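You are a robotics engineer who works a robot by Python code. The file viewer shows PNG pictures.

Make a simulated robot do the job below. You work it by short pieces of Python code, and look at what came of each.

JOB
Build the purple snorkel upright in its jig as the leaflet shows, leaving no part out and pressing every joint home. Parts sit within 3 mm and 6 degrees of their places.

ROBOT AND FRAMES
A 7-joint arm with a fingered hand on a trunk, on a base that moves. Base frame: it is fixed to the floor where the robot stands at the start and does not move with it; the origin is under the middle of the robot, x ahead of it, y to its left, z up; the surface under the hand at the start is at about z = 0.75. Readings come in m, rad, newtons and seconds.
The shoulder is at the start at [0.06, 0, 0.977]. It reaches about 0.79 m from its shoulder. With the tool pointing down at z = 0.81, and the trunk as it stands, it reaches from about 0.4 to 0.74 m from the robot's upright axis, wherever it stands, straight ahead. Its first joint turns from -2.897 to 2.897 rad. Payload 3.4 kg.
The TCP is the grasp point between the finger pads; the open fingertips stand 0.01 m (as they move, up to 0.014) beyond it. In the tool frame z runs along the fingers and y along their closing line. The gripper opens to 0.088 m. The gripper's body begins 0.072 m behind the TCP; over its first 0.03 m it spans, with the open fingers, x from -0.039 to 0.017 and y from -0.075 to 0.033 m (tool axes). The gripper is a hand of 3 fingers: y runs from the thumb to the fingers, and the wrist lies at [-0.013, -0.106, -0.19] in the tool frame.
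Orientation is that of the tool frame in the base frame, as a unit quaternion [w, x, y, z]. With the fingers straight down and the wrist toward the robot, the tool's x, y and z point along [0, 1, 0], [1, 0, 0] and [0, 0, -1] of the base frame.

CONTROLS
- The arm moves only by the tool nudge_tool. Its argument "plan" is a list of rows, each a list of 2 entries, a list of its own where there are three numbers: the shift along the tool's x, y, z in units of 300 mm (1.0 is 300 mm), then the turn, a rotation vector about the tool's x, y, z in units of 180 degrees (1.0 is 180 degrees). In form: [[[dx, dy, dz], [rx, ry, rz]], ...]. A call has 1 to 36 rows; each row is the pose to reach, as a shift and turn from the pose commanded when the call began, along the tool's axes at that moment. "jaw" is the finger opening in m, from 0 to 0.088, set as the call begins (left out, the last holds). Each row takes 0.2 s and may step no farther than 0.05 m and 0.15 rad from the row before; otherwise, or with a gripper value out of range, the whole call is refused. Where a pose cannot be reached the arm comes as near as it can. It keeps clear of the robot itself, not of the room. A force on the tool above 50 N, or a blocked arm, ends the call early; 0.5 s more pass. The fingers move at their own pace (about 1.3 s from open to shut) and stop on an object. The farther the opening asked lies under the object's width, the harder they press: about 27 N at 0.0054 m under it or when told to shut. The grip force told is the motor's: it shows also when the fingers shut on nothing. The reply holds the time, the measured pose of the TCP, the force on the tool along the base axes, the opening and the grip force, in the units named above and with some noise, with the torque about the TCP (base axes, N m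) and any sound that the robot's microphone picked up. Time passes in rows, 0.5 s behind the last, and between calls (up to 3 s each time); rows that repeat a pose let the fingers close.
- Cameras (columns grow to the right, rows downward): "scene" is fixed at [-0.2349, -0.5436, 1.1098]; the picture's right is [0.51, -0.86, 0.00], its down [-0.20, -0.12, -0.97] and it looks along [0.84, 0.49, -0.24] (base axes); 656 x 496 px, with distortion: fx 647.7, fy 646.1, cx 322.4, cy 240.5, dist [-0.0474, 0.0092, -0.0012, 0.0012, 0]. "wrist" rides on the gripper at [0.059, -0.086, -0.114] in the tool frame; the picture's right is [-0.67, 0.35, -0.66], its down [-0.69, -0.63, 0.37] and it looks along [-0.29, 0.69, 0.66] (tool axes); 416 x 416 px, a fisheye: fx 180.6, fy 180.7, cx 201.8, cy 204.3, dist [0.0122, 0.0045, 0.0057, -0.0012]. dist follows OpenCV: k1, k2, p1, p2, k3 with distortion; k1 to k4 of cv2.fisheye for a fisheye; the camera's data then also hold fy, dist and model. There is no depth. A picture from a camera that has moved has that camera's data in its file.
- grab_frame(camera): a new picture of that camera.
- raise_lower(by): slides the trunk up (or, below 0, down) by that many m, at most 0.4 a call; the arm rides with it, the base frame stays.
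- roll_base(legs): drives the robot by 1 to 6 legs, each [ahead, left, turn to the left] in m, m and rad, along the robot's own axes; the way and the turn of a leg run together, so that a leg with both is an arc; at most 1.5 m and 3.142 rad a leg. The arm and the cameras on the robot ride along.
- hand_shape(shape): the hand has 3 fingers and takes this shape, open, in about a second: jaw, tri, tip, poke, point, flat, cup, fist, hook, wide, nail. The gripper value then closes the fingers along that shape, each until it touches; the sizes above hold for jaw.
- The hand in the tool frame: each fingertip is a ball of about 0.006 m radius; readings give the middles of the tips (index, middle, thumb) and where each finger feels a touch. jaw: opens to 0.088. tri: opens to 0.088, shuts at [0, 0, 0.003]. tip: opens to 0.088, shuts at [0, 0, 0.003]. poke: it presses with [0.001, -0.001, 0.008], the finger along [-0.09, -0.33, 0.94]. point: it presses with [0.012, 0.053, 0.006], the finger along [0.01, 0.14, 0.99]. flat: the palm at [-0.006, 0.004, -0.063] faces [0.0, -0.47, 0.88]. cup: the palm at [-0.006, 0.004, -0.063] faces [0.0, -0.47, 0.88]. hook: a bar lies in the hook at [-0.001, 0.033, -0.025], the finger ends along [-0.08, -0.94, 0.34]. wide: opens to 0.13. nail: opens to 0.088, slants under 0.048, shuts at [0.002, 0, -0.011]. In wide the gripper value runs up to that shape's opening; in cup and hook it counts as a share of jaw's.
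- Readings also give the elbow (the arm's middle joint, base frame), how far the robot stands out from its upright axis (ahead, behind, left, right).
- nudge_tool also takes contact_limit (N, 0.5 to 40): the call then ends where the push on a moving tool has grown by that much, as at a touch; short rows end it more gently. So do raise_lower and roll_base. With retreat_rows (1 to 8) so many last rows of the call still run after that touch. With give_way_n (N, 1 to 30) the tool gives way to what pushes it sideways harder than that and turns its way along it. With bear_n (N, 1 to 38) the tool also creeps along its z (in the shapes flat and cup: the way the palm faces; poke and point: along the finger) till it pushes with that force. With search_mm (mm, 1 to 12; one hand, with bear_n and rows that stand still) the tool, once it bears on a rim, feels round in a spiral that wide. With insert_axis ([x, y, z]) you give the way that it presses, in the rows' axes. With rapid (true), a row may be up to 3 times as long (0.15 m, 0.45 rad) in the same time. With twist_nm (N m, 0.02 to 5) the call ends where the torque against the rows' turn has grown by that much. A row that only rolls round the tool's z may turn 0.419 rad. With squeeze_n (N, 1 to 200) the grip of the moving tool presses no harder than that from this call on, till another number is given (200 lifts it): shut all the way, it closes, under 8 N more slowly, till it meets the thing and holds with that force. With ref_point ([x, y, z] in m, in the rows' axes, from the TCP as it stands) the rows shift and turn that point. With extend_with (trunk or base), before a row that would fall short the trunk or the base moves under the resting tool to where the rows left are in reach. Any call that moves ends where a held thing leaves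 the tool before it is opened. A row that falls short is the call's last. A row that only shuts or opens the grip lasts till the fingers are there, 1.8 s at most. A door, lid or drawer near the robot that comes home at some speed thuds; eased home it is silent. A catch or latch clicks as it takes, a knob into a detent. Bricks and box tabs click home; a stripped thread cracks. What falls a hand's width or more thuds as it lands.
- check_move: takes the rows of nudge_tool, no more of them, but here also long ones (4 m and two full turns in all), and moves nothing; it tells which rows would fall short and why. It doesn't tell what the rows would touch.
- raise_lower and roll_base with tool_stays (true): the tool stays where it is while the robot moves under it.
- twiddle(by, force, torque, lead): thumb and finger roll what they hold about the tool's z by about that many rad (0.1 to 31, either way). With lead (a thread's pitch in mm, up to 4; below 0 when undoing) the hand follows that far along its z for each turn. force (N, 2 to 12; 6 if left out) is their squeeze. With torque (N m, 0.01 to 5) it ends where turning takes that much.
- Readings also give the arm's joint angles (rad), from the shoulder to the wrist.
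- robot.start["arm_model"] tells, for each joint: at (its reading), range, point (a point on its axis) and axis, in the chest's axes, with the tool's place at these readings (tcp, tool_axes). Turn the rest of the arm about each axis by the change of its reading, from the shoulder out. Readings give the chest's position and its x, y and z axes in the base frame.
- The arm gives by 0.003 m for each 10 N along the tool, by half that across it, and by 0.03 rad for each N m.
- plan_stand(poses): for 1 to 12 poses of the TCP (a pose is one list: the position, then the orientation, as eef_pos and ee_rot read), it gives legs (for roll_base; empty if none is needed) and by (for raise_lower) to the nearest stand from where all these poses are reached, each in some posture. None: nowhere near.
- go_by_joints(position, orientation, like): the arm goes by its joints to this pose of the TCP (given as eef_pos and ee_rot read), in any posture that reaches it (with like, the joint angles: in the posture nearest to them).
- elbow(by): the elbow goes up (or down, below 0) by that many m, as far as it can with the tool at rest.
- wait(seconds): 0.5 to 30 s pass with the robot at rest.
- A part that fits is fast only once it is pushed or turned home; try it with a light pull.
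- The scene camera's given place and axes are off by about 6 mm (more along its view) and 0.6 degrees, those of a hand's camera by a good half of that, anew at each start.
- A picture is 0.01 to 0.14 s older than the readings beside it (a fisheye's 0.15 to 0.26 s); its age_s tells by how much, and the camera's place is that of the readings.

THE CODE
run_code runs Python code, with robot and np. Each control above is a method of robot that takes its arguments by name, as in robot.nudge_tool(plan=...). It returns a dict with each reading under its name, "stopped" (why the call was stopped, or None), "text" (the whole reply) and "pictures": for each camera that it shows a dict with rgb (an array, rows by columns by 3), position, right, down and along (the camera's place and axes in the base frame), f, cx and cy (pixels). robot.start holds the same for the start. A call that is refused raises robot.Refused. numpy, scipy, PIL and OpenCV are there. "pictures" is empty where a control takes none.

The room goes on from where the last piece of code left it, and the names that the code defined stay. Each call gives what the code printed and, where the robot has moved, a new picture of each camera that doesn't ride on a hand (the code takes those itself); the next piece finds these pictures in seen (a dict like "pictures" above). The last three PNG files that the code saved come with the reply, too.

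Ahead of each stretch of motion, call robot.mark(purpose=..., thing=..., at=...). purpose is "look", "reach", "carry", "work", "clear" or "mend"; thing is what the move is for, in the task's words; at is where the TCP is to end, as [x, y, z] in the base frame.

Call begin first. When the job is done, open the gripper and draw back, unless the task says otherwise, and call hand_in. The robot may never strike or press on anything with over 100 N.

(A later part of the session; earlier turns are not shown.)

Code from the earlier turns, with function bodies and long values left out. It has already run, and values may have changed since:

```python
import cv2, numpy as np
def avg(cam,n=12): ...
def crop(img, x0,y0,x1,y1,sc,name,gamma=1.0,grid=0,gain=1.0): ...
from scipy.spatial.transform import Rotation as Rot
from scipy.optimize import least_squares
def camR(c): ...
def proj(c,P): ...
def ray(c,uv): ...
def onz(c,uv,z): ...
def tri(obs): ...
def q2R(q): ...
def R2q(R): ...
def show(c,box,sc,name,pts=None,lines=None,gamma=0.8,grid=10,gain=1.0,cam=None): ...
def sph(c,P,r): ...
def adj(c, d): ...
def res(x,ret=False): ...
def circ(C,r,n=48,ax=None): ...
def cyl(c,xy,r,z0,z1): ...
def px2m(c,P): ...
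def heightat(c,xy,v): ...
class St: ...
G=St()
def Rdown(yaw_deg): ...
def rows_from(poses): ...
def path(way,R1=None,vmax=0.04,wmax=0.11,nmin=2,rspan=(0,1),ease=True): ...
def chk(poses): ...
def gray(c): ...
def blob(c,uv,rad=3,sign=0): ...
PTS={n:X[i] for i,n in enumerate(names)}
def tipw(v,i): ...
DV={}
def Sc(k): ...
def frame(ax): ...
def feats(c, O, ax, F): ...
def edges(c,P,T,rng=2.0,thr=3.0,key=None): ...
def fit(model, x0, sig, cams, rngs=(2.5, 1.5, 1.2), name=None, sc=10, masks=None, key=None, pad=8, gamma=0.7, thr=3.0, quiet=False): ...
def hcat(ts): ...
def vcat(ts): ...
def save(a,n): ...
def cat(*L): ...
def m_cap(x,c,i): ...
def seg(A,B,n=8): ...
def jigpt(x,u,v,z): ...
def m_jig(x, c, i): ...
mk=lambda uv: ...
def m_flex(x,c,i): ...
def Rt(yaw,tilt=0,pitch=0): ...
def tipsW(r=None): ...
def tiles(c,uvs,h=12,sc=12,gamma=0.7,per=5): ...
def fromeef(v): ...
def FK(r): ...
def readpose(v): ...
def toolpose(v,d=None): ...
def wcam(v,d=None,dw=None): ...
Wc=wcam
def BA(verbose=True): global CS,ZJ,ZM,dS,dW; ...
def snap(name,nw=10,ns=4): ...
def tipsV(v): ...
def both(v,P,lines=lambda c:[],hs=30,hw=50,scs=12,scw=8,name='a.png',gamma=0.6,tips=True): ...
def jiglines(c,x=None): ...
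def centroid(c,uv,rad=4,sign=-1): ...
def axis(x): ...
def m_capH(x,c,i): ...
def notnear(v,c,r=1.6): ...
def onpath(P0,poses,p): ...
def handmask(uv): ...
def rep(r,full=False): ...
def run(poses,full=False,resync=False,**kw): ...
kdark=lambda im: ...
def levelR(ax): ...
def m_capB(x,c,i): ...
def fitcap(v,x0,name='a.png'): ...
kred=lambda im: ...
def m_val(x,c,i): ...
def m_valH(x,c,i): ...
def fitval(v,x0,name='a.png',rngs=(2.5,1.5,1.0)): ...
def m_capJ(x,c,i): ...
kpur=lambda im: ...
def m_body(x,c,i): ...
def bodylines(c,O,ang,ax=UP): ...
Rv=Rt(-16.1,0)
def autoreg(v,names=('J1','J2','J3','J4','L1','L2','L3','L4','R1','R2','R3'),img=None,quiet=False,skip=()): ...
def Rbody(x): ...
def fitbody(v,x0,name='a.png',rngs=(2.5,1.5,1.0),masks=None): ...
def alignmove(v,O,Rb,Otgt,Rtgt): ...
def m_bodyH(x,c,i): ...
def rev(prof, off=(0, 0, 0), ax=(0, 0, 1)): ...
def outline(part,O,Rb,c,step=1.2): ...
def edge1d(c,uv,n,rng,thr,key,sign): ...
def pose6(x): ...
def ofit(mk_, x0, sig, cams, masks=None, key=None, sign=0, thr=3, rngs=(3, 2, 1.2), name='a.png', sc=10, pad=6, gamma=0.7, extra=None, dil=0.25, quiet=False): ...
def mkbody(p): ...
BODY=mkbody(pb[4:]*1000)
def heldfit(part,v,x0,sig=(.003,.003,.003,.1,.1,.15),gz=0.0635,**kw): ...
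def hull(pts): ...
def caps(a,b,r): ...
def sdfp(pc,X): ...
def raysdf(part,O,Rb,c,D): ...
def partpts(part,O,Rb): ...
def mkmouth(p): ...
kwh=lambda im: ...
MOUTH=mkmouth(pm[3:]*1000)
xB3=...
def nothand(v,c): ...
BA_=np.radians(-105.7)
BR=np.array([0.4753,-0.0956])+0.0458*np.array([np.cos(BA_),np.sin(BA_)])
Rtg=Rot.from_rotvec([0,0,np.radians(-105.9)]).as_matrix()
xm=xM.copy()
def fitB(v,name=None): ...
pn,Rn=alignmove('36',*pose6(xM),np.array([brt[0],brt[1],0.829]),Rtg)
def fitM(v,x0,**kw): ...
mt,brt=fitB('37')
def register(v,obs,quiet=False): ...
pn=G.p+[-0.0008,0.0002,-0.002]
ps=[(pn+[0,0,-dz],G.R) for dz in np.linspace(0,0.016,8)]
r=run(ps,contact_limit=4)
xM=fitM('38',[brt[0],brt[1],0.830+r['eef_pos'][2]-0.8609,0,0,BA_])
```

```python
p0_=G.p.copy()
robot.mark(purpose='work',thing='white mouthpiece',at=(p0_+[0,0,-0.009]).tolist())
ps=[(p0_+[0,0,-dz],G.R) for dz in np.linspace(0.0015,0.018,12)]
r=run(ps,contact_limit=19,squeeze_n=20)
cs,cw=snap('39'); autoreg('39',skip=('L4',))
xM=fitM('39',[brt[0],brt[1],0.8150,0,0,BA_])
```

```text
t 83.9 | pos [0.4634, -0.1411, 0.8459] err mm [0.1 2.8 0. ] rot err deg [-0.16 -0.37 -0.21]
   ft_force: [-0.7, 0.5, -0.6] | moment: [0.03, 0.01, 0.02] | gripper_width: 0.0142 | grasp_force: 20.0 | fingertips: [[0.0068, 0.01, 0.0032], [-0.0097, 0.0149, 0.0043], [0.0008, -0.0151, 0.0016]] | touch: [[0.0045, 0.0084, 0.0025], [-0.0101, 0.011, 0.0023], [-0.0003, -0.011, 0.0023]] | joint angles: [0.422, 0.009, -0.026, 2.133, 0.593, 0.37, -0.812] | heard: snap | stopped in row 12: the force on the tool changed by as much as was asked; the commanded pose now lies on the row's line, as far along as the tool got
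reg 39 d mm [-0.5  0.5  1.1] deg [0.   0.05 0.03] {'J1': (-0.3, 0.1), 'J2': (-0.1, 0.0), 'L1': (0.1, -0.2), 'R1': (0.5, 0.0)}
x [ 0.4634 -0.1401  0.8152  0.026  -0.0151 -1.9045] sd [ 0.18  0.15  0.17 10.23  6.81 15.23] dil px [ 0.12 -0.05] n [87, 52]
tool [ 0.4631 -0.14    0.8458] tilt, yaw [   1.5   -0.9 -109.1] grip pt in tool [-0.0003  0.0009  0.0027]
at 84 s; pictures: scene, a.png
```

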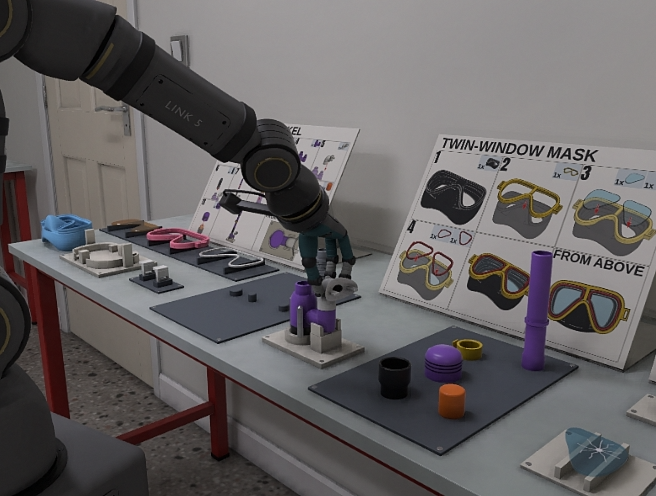

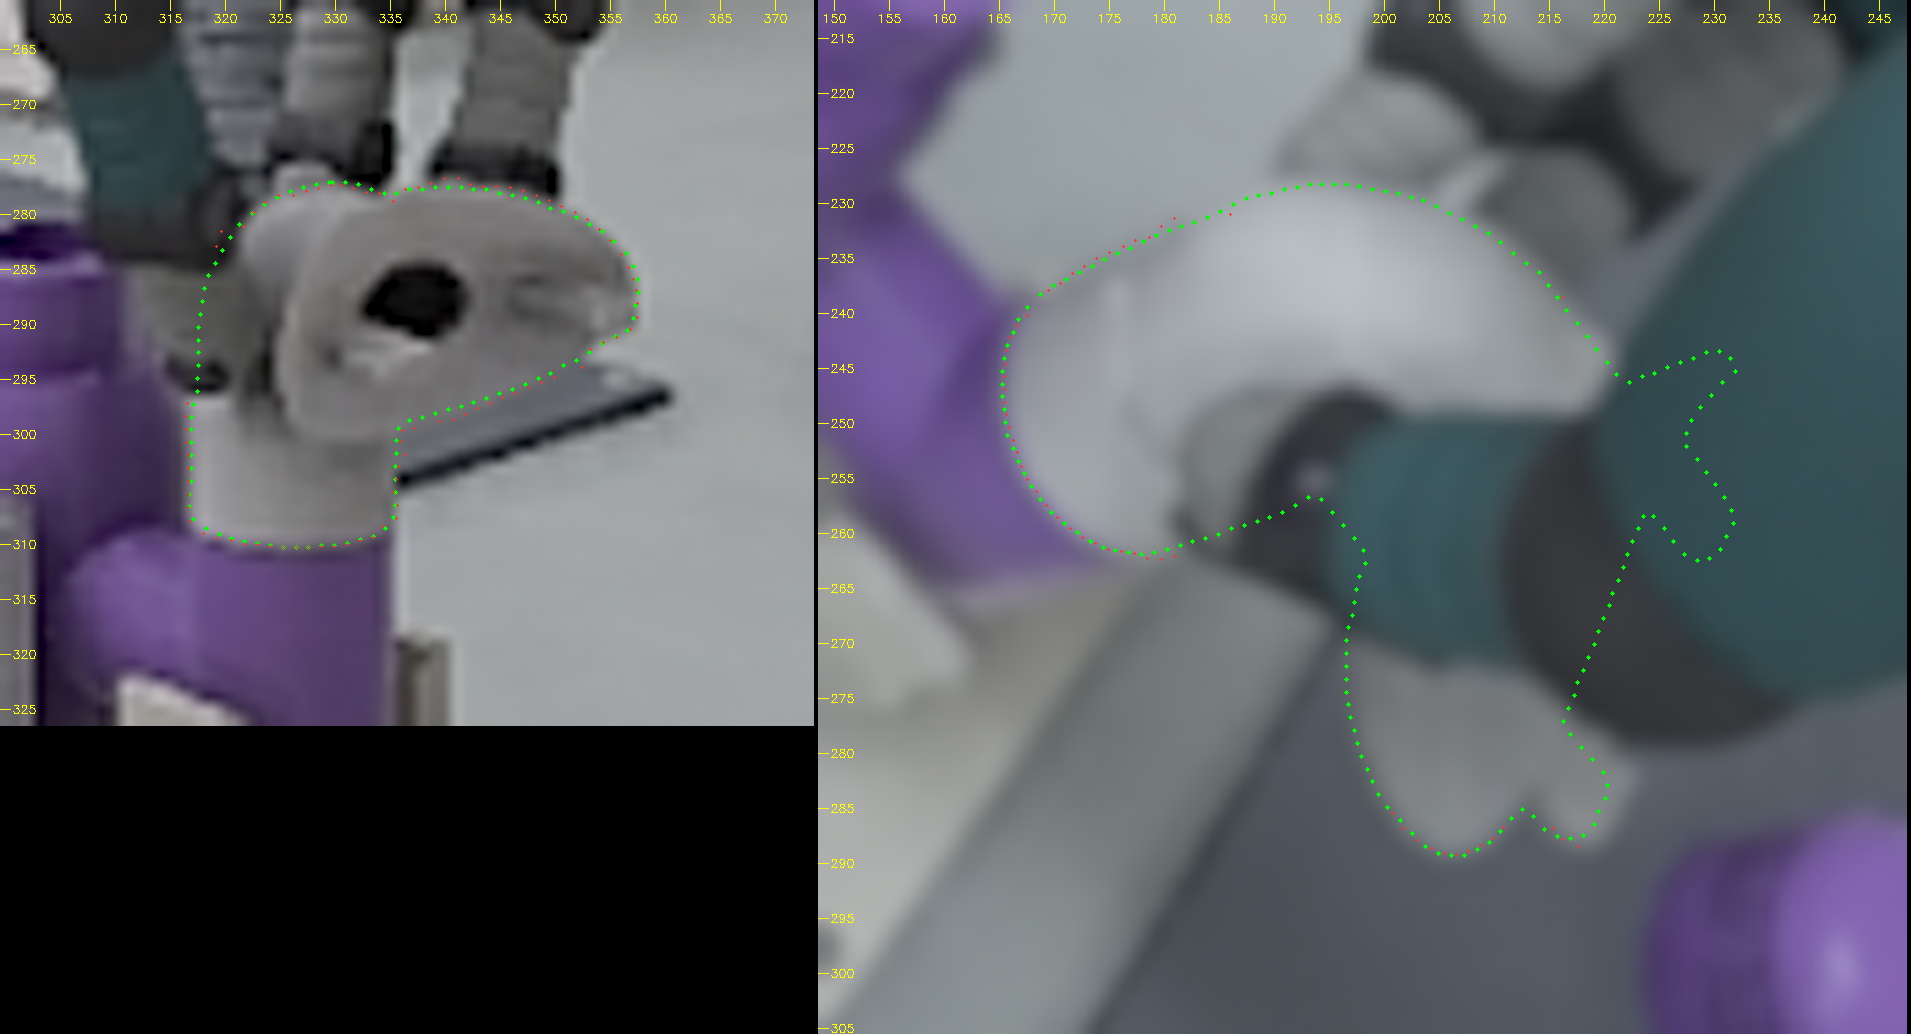

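```python
Q=Rot.from_rotvec([0,0,np.radians(2.0)]).as_matrix()
robot.mark(purpose='work',thing='white mouthpiece',at=G.p.tolist())
r=run([(G.p,Rot.from_rotvec([0,0,np.radians(1.0)]).as_matrix()@G.R),(G.p,Q@G.R)],squeeze_n=12)
cs,cw=snap('40'); autoreg('40',skip=('L4',))
xM=fitM('40',xM)
FLEXp=lambda p:[rev([(p[0],0),(p[0],p[1]-1.5),(p[0]-1.5,p[1])]),rev([(p[2],p[1]-1),(p[2],p[3]-1),(p[2]-1,p[3])])]
pf=ofit(lambda x:(FLEXp(x[2:]*1000),np.array([x[0],x[1],ZM]),np.eye(3)),[0.659,-0.018,0.0142,0.067,0.0103,0.080],[.002,.002,.002,.002,.002,.002],[Sc('0'),Wc('1'),Wc('5'),Wc('21'),Wc('28'),Wc('39')],thr=2,sc=6,name='b.png',rngs=(2,1.2))
FLEX=FLEXp(pf[2:]*1000)
```

```text
t 84.9 | pos [0.4639, -0.1404, 0.847] err mm [0.6 3.5 1.1] rot err deg [ 0.02 -0.61 -0.18]
   ft_force: [-0.1, 0.0, -0.6] | moment: [0.0, -0.01, 0.0] | gripper_width: 0.0163 | grasp_force: 9.0 | fingertips: [[0.005, 0.0113, 0.0026], [-0.009, 0.0159, 0.0037], [0.0012, -0.0165, 0.0011]] | touch: [[0.0032, 0.0079, 0.0044], [-0.0079, 0.0106, 0.0025], [0.0005, -0.0109, 0.0024]] | joint angles: [0.429, 0.012, -0.031, 2.128, 0.649, 0.391, -0.897]
reg 40 d mm [-0.9  0.5  0.6] deg [-0.04  0.08  0.05] {'J1': (-0.2, 0.1), 'J2': (-0.1, -0.0), 'J4': (-0.8, -0.1), 'L1': (0.5, -0.2), 'R1': (0.5, 0.3)}
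x [ 0.4634 -0.1401  0.8162  0.0177 -0.0128 -1.8745] sd [ 0.18  0.15  0.17 10.57  7.27 14.69] dil px [ 0.07 -0.23] n [90, 53]
tool [ 0.4634 -0.1398  0.8472] tilt, yaw [   1.    -0.7 -107.4] grip pt in tool [-0.0006  0.0003  0.003 ]
x [ 0.659  -0.0183  0.0141  0.0678  0.01    0.0795] sd [0.16 0.04 0.17 0.24 0.19 0.21] dil px [0.12 0.13 0.17 0.13 0.22 0.12] n [98, 64, 93, 105, 71, 79]
at 85 s; pictures: scene, a.png, b.png
```

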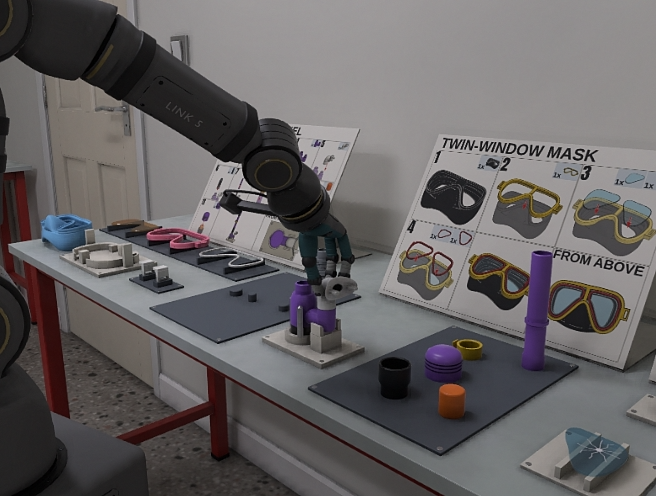

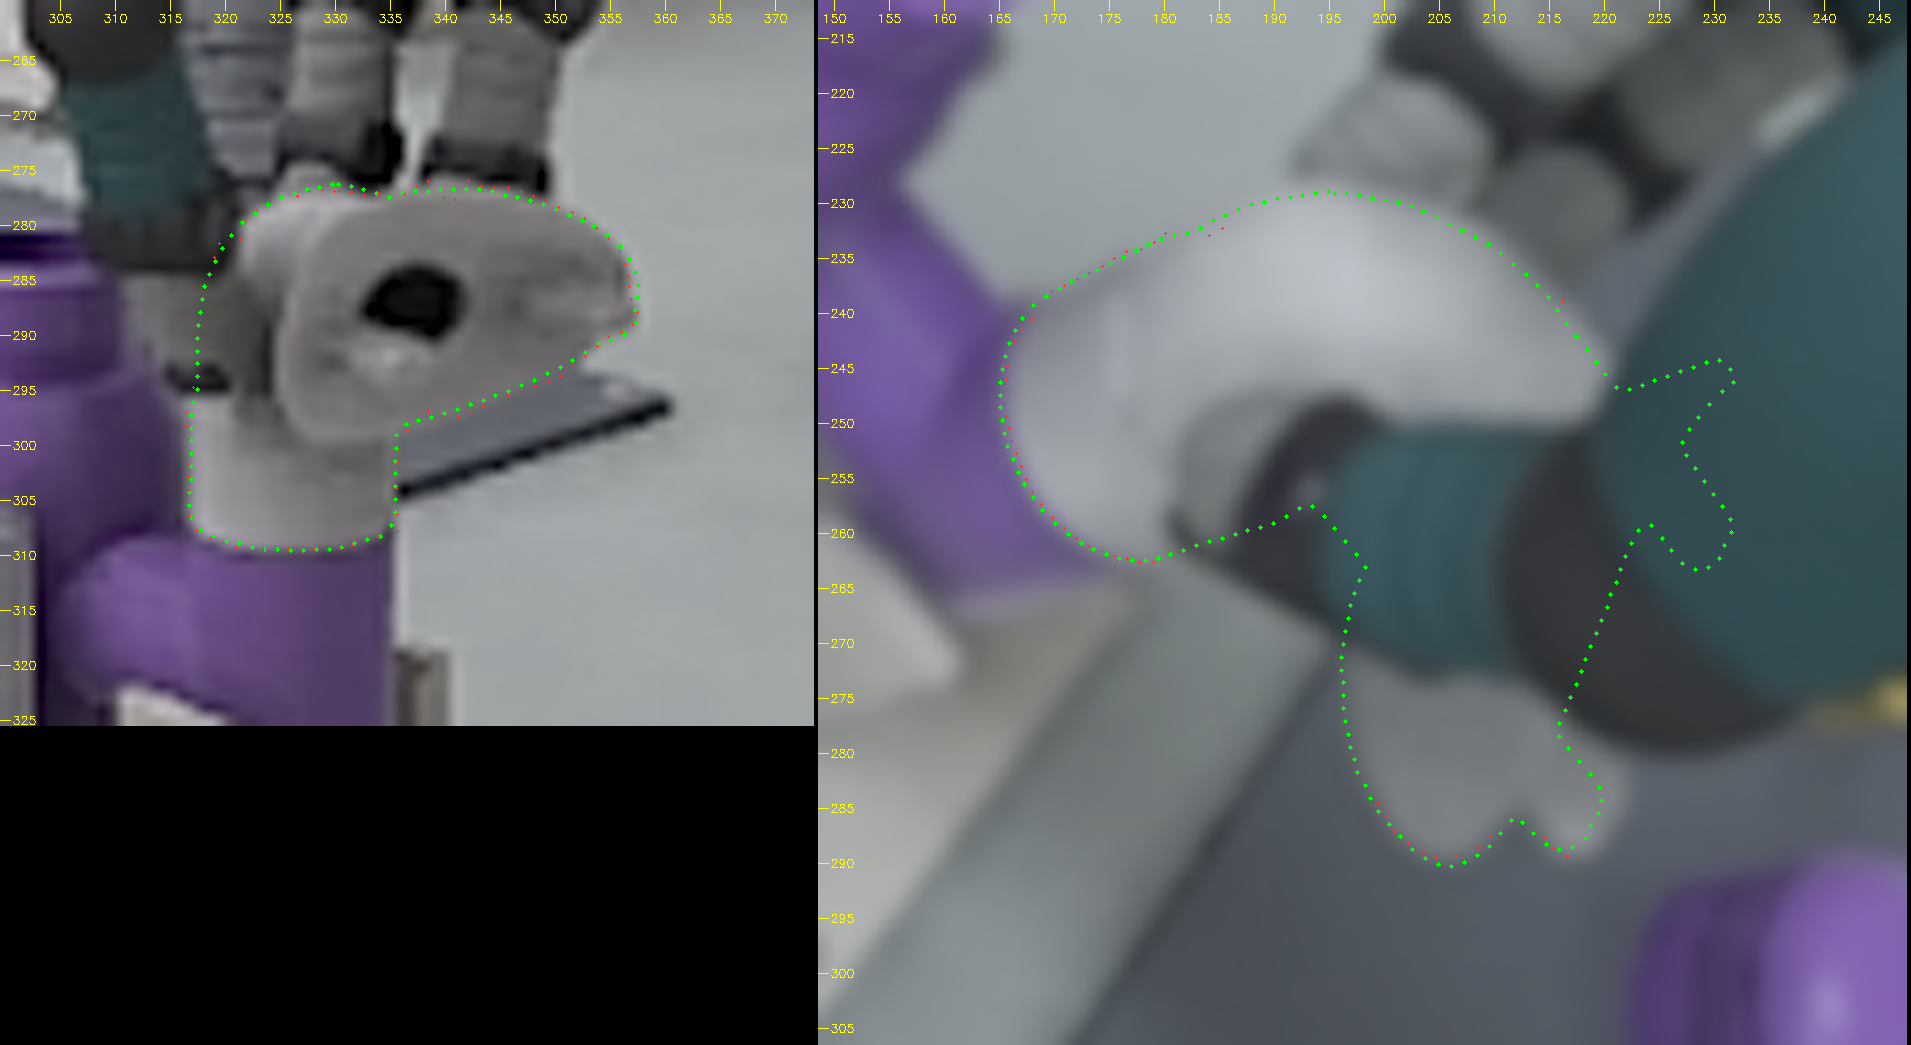

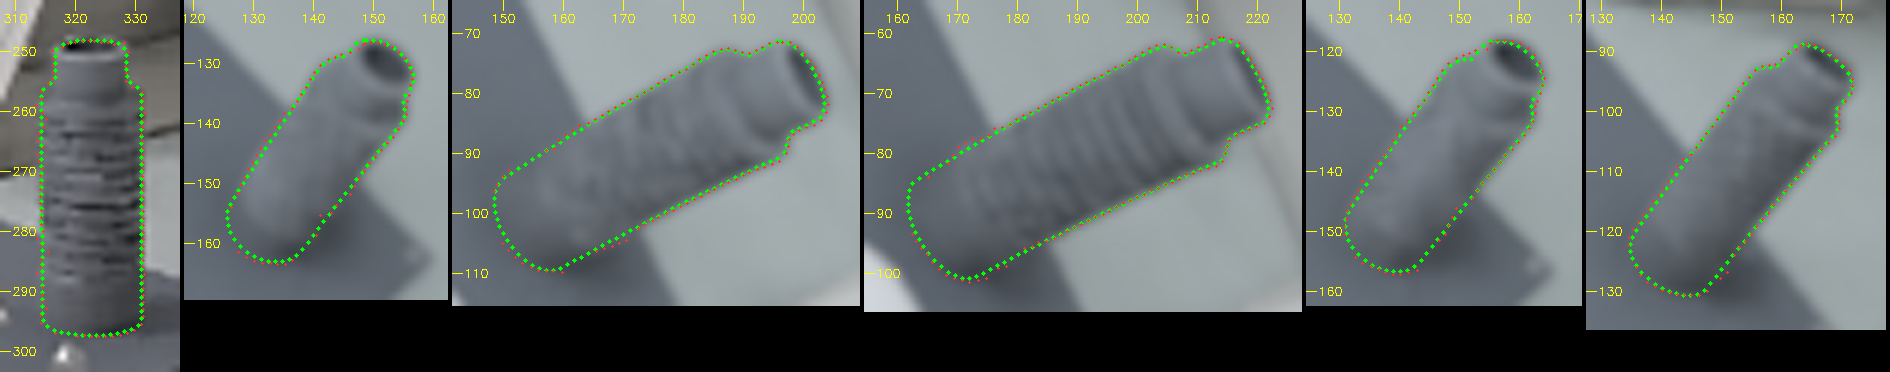

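```python
Bf=np.array([pf[0],pf[1],ZM+0.060]); bF=np.array([-0.001,-0.0003,0.003]); Tf=Bf-Rv@bF
robot.mark(purpose='clear',thing='white mouthpiece',at=(G.p+[0,0,0.03]).tolist())
p0_=G.p.copy()
r=run([(p0_+d,G.R) for d in np.array([[0,0,-0.001],[0,0.0003,0],[0,0.0008,0.006],[0.001,0.001,0.018],[0.004,0.003,0.03]])],jaw=0.037)
robot.mark(purpose='reach',thing='grey flex hose',at=Tf.tolist())
r=run(path([[0.60,-0.055,0.878],Tf+[0,0,0.033]],Rv,vmax=0.04))
cs,cw=snap('41'); autoreg('41',skip=('L4',))
xF=heldfit(FLEX,'41',[pf[0],pf[1],ZM,0,0,0],sig=(.003,.003,.0005,.003,.003,.001),thr=2,sc=10,pad=12,gz=0.06,rngs=(2.5,1.2))
xM=ofit(lambda x:(MOUTH,*pose6(x)),xM,(.002,.002,.002,.02,.02,.1),[Sc('41')],sc=12,name='b.png',rngs=(2,1.2),pad=30); print(np.degrees(xM[3:]))
```

```text
t 86.5 | pos [0.4664, -0.1368, 0.8769] err mm [-0.9  4.1  1. ] rot err deg [-0.14 -0.61 -0.18]
   ft_force: [0.0, 0.0, 0.2] | moment: [0.02, 0.0, -0.01] | gripper_width: 0.0373 | grasp_force: 0.1 | fingertips: [[0.005, 0.024, 0.003], [-0.0097, 0.0249, 0.0039], [-0.0004, -0.0265, 0.0037]] | joint angles: [0.421, -0.03, -0.024, 2.07, 0.508, 0.468, -0.737]
t 88.6 | pos [0.6599, -0.0104, 0.8542] err mm [0.3 7.  3.8] rot err deg [-0.3  -0.37  0.09]
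   ft_force: [-0.3, -0.4, 0.6] | moment: [0.0, 0.01, 0.01] | gripper_width: 0.0371 | grasp_force: 0.0 | fingertips: [[0.005, 0.024, 0.003], [-0.0097, 0.0249, 0.0039], [-0.0004, -0.0265, 0.0037]] | joint angles: [-0.061, 0.654, -0.079, 1.19, -0.204, 0.681, 0.41]
reg 41 d mm [-0.1 -0.6  0.6] deg [-0.02  0.03  0.06] {'J4': (0.1, 0.0), 'L3': (-0.1, -0.0)}
x [ 0.6598 -0.0183  0.7546 -0.0004  0.0074 -0.    ] sd [0.16 0.22 0.2  2.56 3.94 1.  ] dil px [-0.03  0.31] n [96, 79]
tool [ 0.6595 -0.0116  0.854 ] tilt, yaw [-0.   0.4 -0. ] grip pt in tool [-0.0058  0.0017  0.0394]
x [ 0.4635 -0.1399  0.8147 -0.0204 -0.0098 -1.8661] sd [ 1.59  0.95  0.7  20.84  9.89 22.88] dil px [0.11] n [100]
[  -1.1695   -0.561  -106.9168]
at 89 s; pictures: scene, a.png, b.png
```

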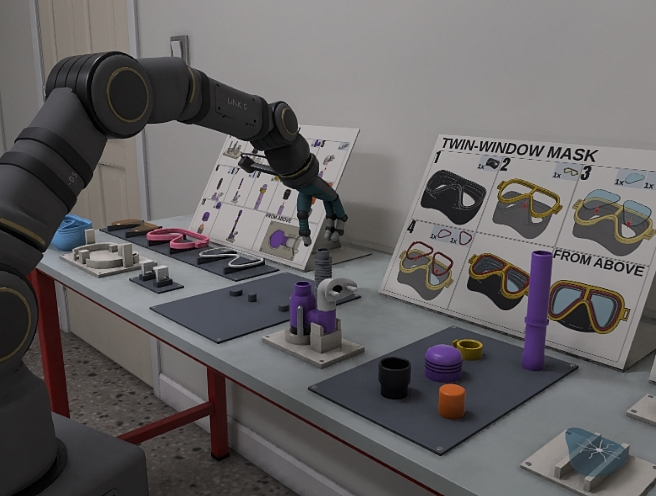

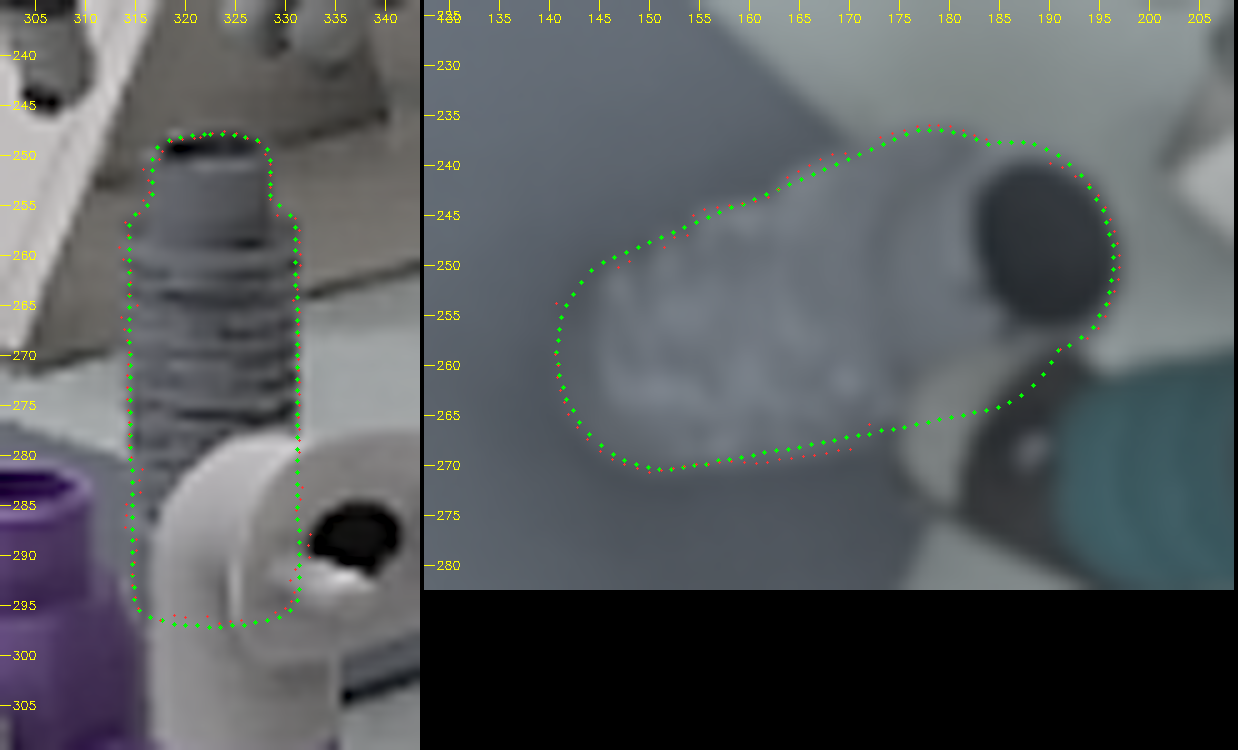

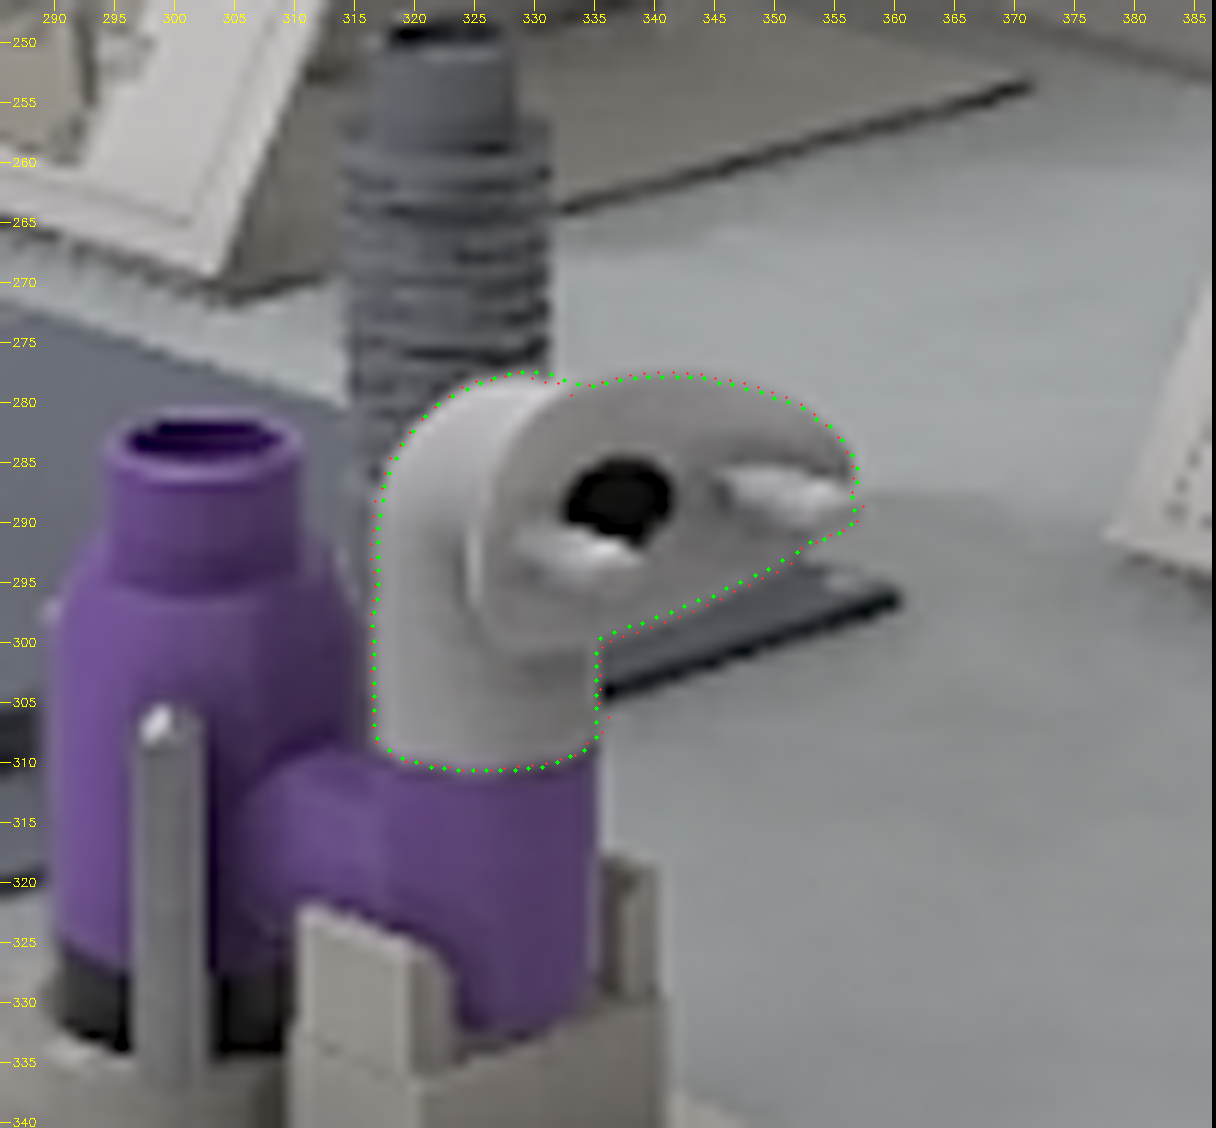

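```python
def resync(v):
    G.p,G.R=[a.copy() for a in toolpose(v)]
resync('41')
Bf=np.array([0.6595,-0.0181,ZM+0.060]); Tf=Bf-Rv@bF; d=Tf-G.p; print(d)
robot.mark(purpose='reach',thing='grey flex hose',at=Tf.tolist())
r=run(path([G.p+d*[1,1,0.25],G.p+d],Rv,vmax=0.009),jaw=0.034)
cs,cw=snap('42'); autoreg('42',skip=('L4',))
xF=heldfit(FLEX,'42',[0.6595,-0.0181,ZM,0,0,0],sig=(.002,.002,.0005,.003,.003,.001),thr=2,sc=10,pad=18,gz=0.06,rngs=(2.5,1.2),masks=[lambda uv:notnear('42',Sc('42'),1.2)(uv)&(uv[:,1]<277),nothand('42',Wc('42'))])
```

```text
[ 0.0005 -0.0056 -0.0365]
t 90.9 | pos [0.66, -0.0186, 0.8156] err mm [-0.1 -1.4 -1.8] rot err deg [ 0.25  0.05 -0.16]
   ft_force: [0.2, 0.1, 0.1] | moment: [0.03, -0.02, 0.0] | gripper_width: 0.0344 | grasp_force: 0.1 | fingertips: [[0.0049, 0.0233, 0.0036], [-0.009, 0.0224, 0.0031], [0.0002, -0.0233, 0.0023]] | joint angles: [-0.051, 0.696, -0.086, 1.244, -0.202, 0.586, 0.421]
reg 42 d mm [2.  0.5 0. ] deg [ 0.02 -0.05  0.04] {'J4': (-0.0, -0.0), 'L3': (0.0, -0.0), 'R3': (0.0, -0.1)}
x [ 0.66   -0.018   0.7542  0.0022  0.0011  0.    ] sd [0.16 0.18 0.27 3.56 2.77 1.  ] dil px [0.   0.43] n [44, 57]
tool [ 0.6622 -0.0177  0.8151] tilt, yaw [0.1 0.1 0. ] grip pt in tool [-0.0008 -0.0019  0.0009]
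at 91 s; pictures: scene, a.png
```

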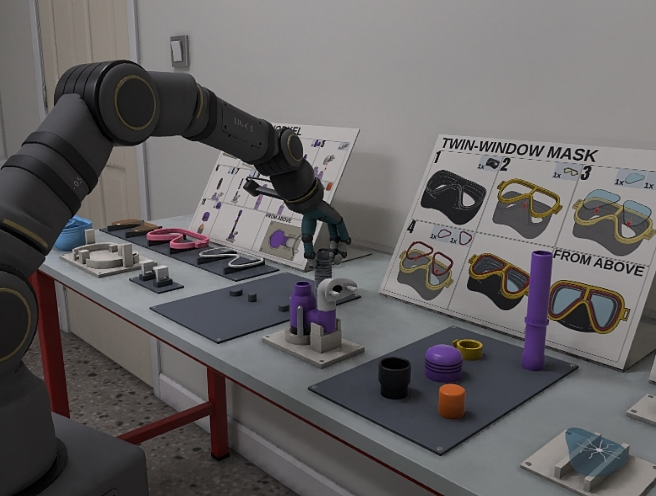

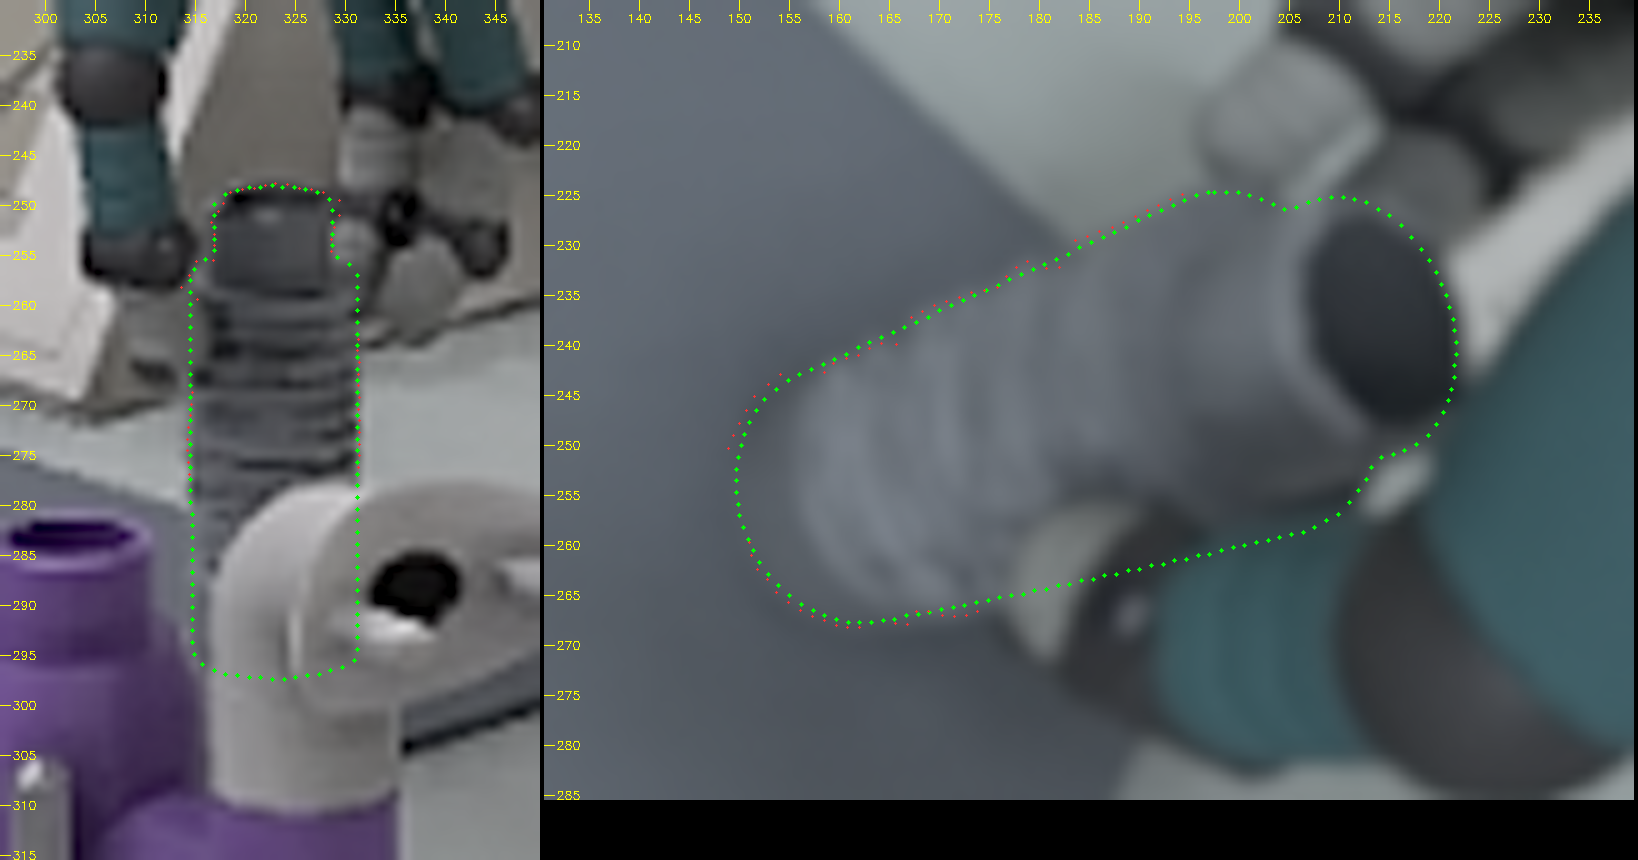

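```python
pn=G.p+G.R@[0,-0.0018,0]
robot.mark(purpose='reach',thing='grey flex hose',at=pn.tolist())
r=run([(pn,G.R)]*4,jaw=0.0,squeeze_n=11)
cs,cw=snap('43'); autoreg('43',skip=('L4',))
xF=heldfit(FLEX,'43',xF,sig=(.002,.002,.0005,.05,.05,.001),thr=2,sc=10,pad=18,gz=0.058,rngs=(2.5,1.2),masks=[lambda uv:notnear('43',Sc('43'),1.2)(uv)&(uv[:,1]<277),nothand('43',Wc('43'))])
```

```text
t 92.3 | pos [0.6588, -0.0188, 0.8154] err mm [ 0.5 -2.1 -2. ] rot err deg [ 0.23 -0.11 -0.16]
   ft_force: [-0.2, -0.2, 0.6] | mean force: [0.24, 0.27, -0.01] | moment: [-0.03, 0.01, 0.0] | gripper_width: 0.0252 | grasp_force: 11.5 | fingertips: [[0.0045, 0.0171, 0.0034], [-0.0086, 0.0172, 0.0029], [0.0009, -0.0174, 0.0022]] | touch: [[0.0044, 0.0135, 0.0031], [-0.0064, 0.0146, 0.0025], [0.0006, -0.0136, 0.0025]] | joint angles: [-0.054, 0.684, -0.089, 1.264, -0.204, 0.579, 0.424]
reg 43 d mm [ 0.6  1.4 -0.5] deg [-0.03 -0.01  0.12] {'J4': (-0.1, -0.0), 'L3': (-0.1, 0.0), 'R3': (0.1, -0.3)}
x [ 0.658  -0.0189  0.7545  0.0267  0.0201 -0.    ] sd [0.35 0.36 0.26 7.54 6.48 1.  ] dil px [-0.1   0.13] n [41, 56]
tool [ 0.6586 -0.0171  0.8147] tilt, yaw [ 1.5  1.2 -0. ] grip pt in tool [-0.0004  0.0011  0.0022]
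at 92 s; pictures: scene, a.png
```

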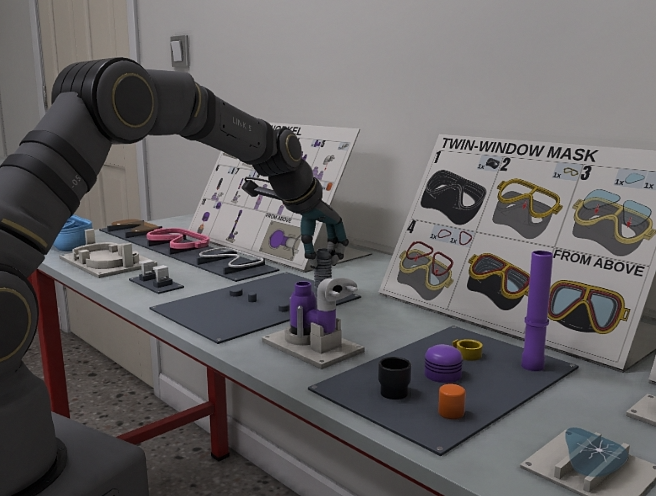

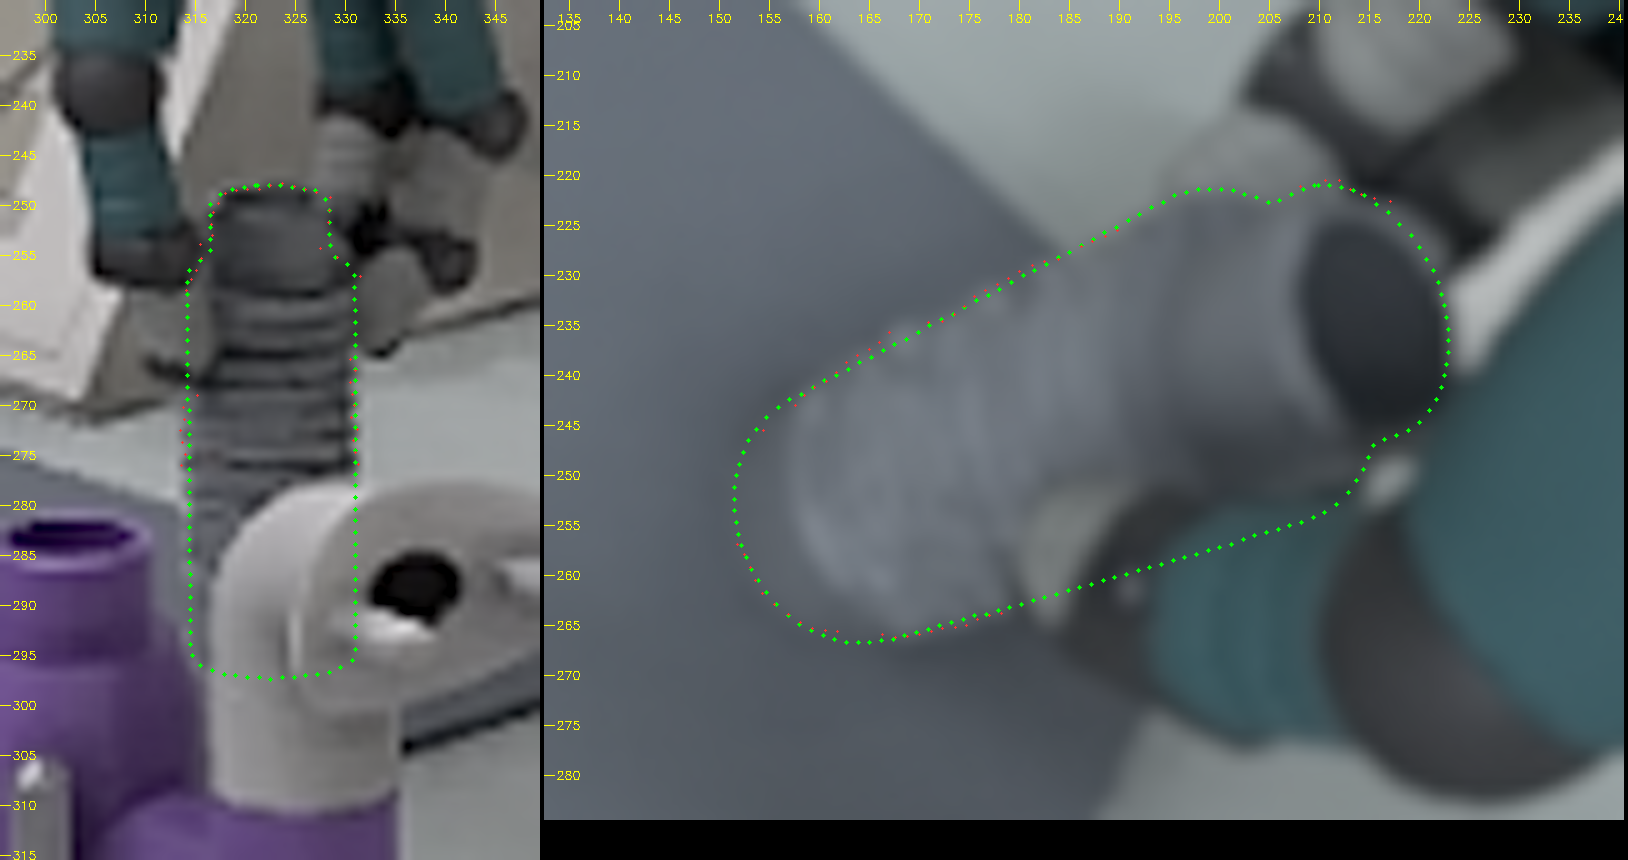

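```python
resync('43')
MT=np.array([0.4754,-0.0956,0.8388])
pn=np.array([MT[0],MT[1],0.846])+(G.p-np.array([0.659,-0.0185,ZM]))
robot.mark(purpose='carry',thing='grey flex hose',at=(pn+[0,0,-0.02]).tolist())
r=run(path([G.p+[0,0,0.012],G.p+[0,0,0.03],G.p+[-0.04,-0.015,0.085],pn+[0.03,0.012,0.012],pn],G.R,vmax=0.03))
cs,cw=snap('44'); autoreg('44',skip=('L4',))
def fitF(v,x0,rngs=(4,2.5,1.2),**kw): return heldfit(FLEX,v,x0,sig=(.004,.004,.003,.08,.08,.001),thr=2,sc=10,pad=18,gz=0.058,rngs=rngs,masks=[notnear(v,Sc(v),1.2),nothand(v,Wc(v))],**kw)
p,R=toolpose('44')
xF=fitF('44',[*(p+R@[-0.0004,0.0005,0.0602]),0,0,0])
```

```text
t 95.3 | pos [0.4742, -0.0947, 0.9061] err mm [-0.8 -0.5 -0.1] rot err deg [ 0.01  0.01 -0.15]
   ft_force: [0.6, -0.1, -0.1] | moment: [0.01, -0.01, 0.03] | gripper_width: 0.0243 | grasp_force: 11.4 | fingertips: [[0.0045, 0.0171, 0.0034], [-0.0086, 0.0172, 0.0029], [0.0005, -0.0181, 0.0017]] | touch: [[0.0046, 0.014, 0.0027], [-0.0071, 0.0131, 0.0029], [0.0001, -0.0135, 0.0011]] | joint angles: [0.127, -0.077, -0.12, 1.995, -0.045, 0.576, 0.066]
reg 44 d mm [0.3 0.6 1.7] deg [-0.01  0.02 -0.02] {'J1': (-0.4, 0.0), 'J2': (-0.0, 0.1), 'J4': (0.1, -0.1), 'L1': (-0.0, -0.1), 'R1': (0.3, 0.1)}
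x [ 0.4748 -0.0951  0.8451 -0.0201  0.002  -0.    ] sd [0.17 0.17 0.18 4.9  3.88 1.  ] dil px [0.24 0.24] n [107, 65]
tool [ 0.4744 -0.0946  0.9072] tilt, yaw [-1.1  0.1 -0. ] grip pt in tool [-0.0006 -0.0006  0.0042]
at 95 s; pictures: scene, a.png
```

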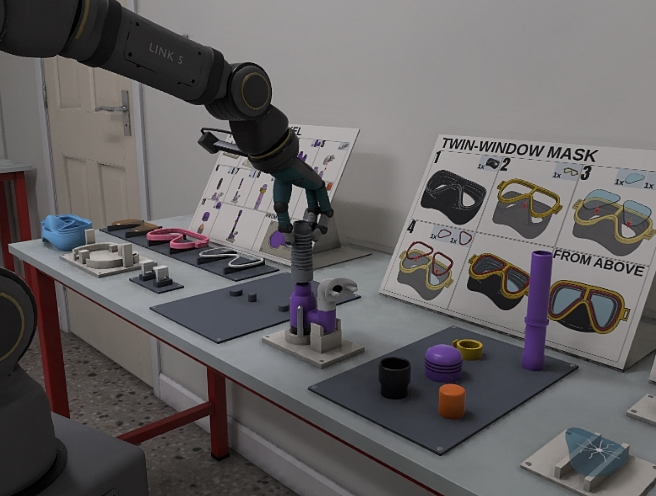

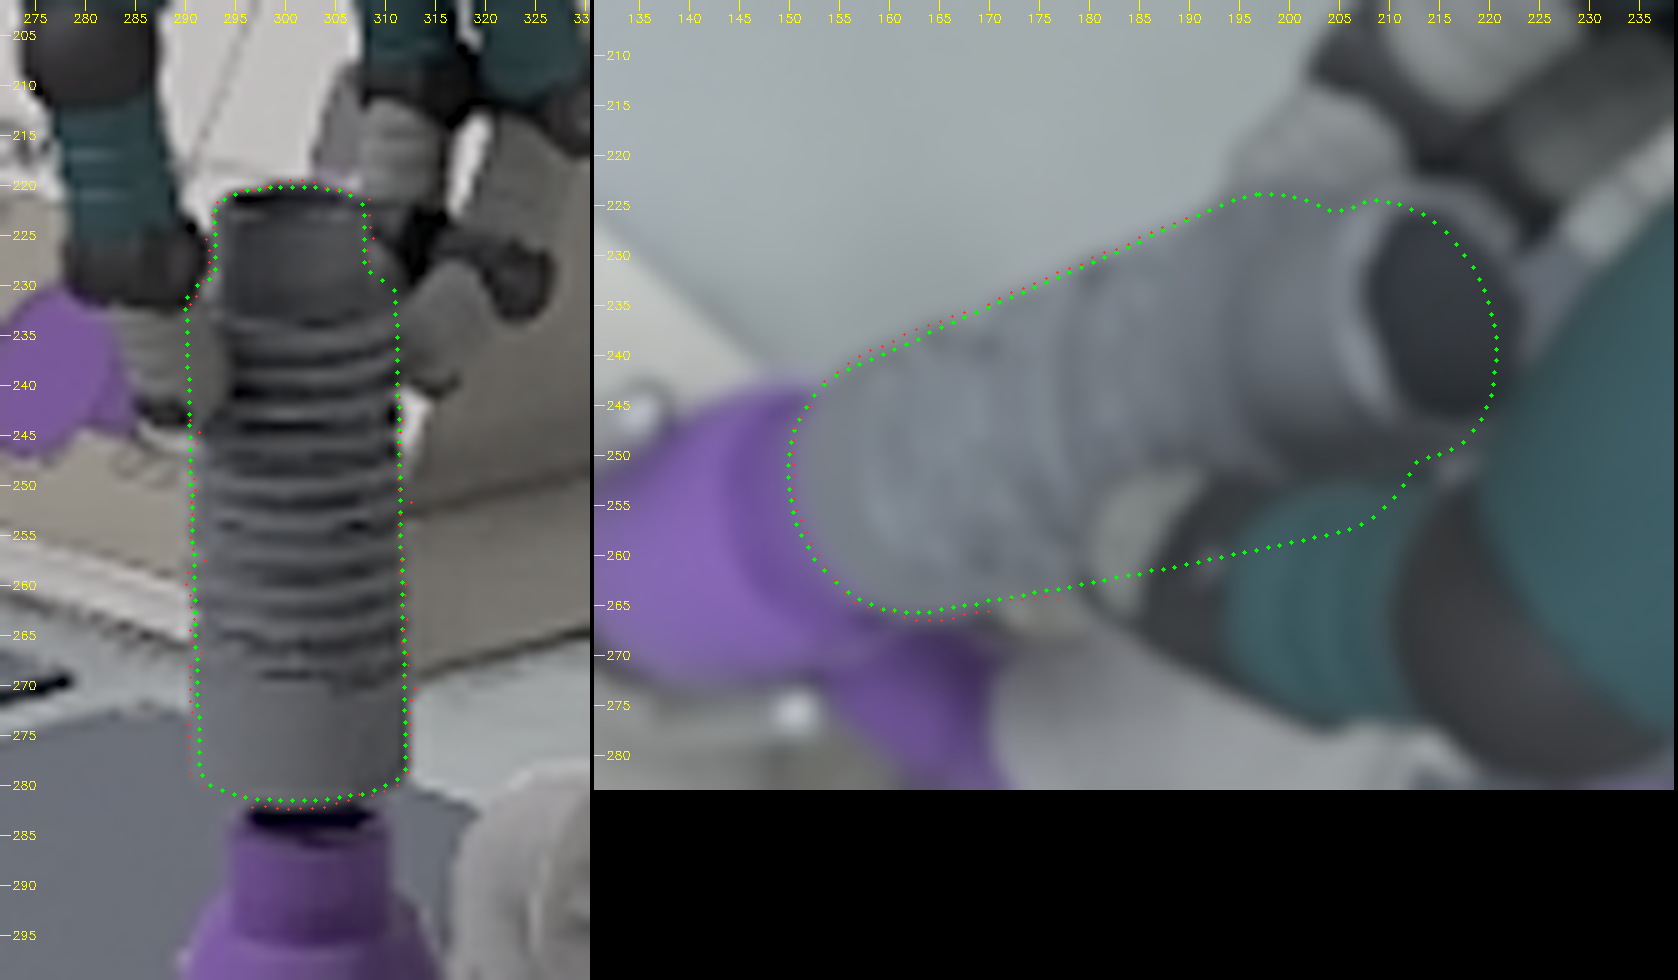

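```python
pn=G.p+[0.0006,-0.0008,-0.003]
robot.mark(purpose='carry',thing='grey flex hose',at=(pn+[0,0,-0.017]).tolist())
ps=[(pn+[0,0,-dz],G.R) for dz in np.linspace(0,0.019,9)]
r=run(ps,contact_limit=5)
cs,cw=snap('45'); autoreg('45',skip=('L4',))
p,R=toolpose('45')
xF=fitF('45',[*(p+R@[-0.0004,0.0005,0.062]),0,0,0],rngs=(2.5,1.2))
```

```text
t 97.6 | pos [0.4761, -0.0956, 0.8858] err mm [ 0.5 -0.6  1.6] rot err deg [ 0.01  0.01 -0.15]
   ft_force: [0.2, 0.4, 2.9] | moment: [0.0, 0.04, -0.02] | gripper_width: 0.0235 | grasp_force: 11.5 | fingertips: [[0.0065, 0.0182, 0.0028], [-0.0086, 0.0172, 0.0029], [0.0011, -0.0181, 0.0019]] | touch: [[0.0048, 0.0147, 0.0026], [-0.0078, 0.0128, 0.0032], [-0.0001, -0.0134, 0.002]] | joint angles: [0.127, -0.049, -0.12, 2.032, -0.045, 0.511, 0.07]
reg 45 d mm [-1.5  0.2  1.3] deg [-0.02  0.07 -0.02] {'J1': (-0.1, -0.0), 'J2': (-0.0, 0.3), 'J4': (0.0, -0.2), 'L1': (0.1, 0.0), 'R1': (0.1, 0.1)}
x [ 0.4751 -0.0954  0.8256 -0.0109 -0.0098 -0.    ] sd [0.15 0.14 0.14 4.43 3.51 1.  ] dil px [-0.06  0.47] n [107, 66]
tool [ 0.4745 -0.0951  0.8873] tilt, yaw [-0.6 -0.6 -0. ] grip pt in tool [-0.0008  0.0002  0.0038]
at 98 s; pictures: scene, a.png
```

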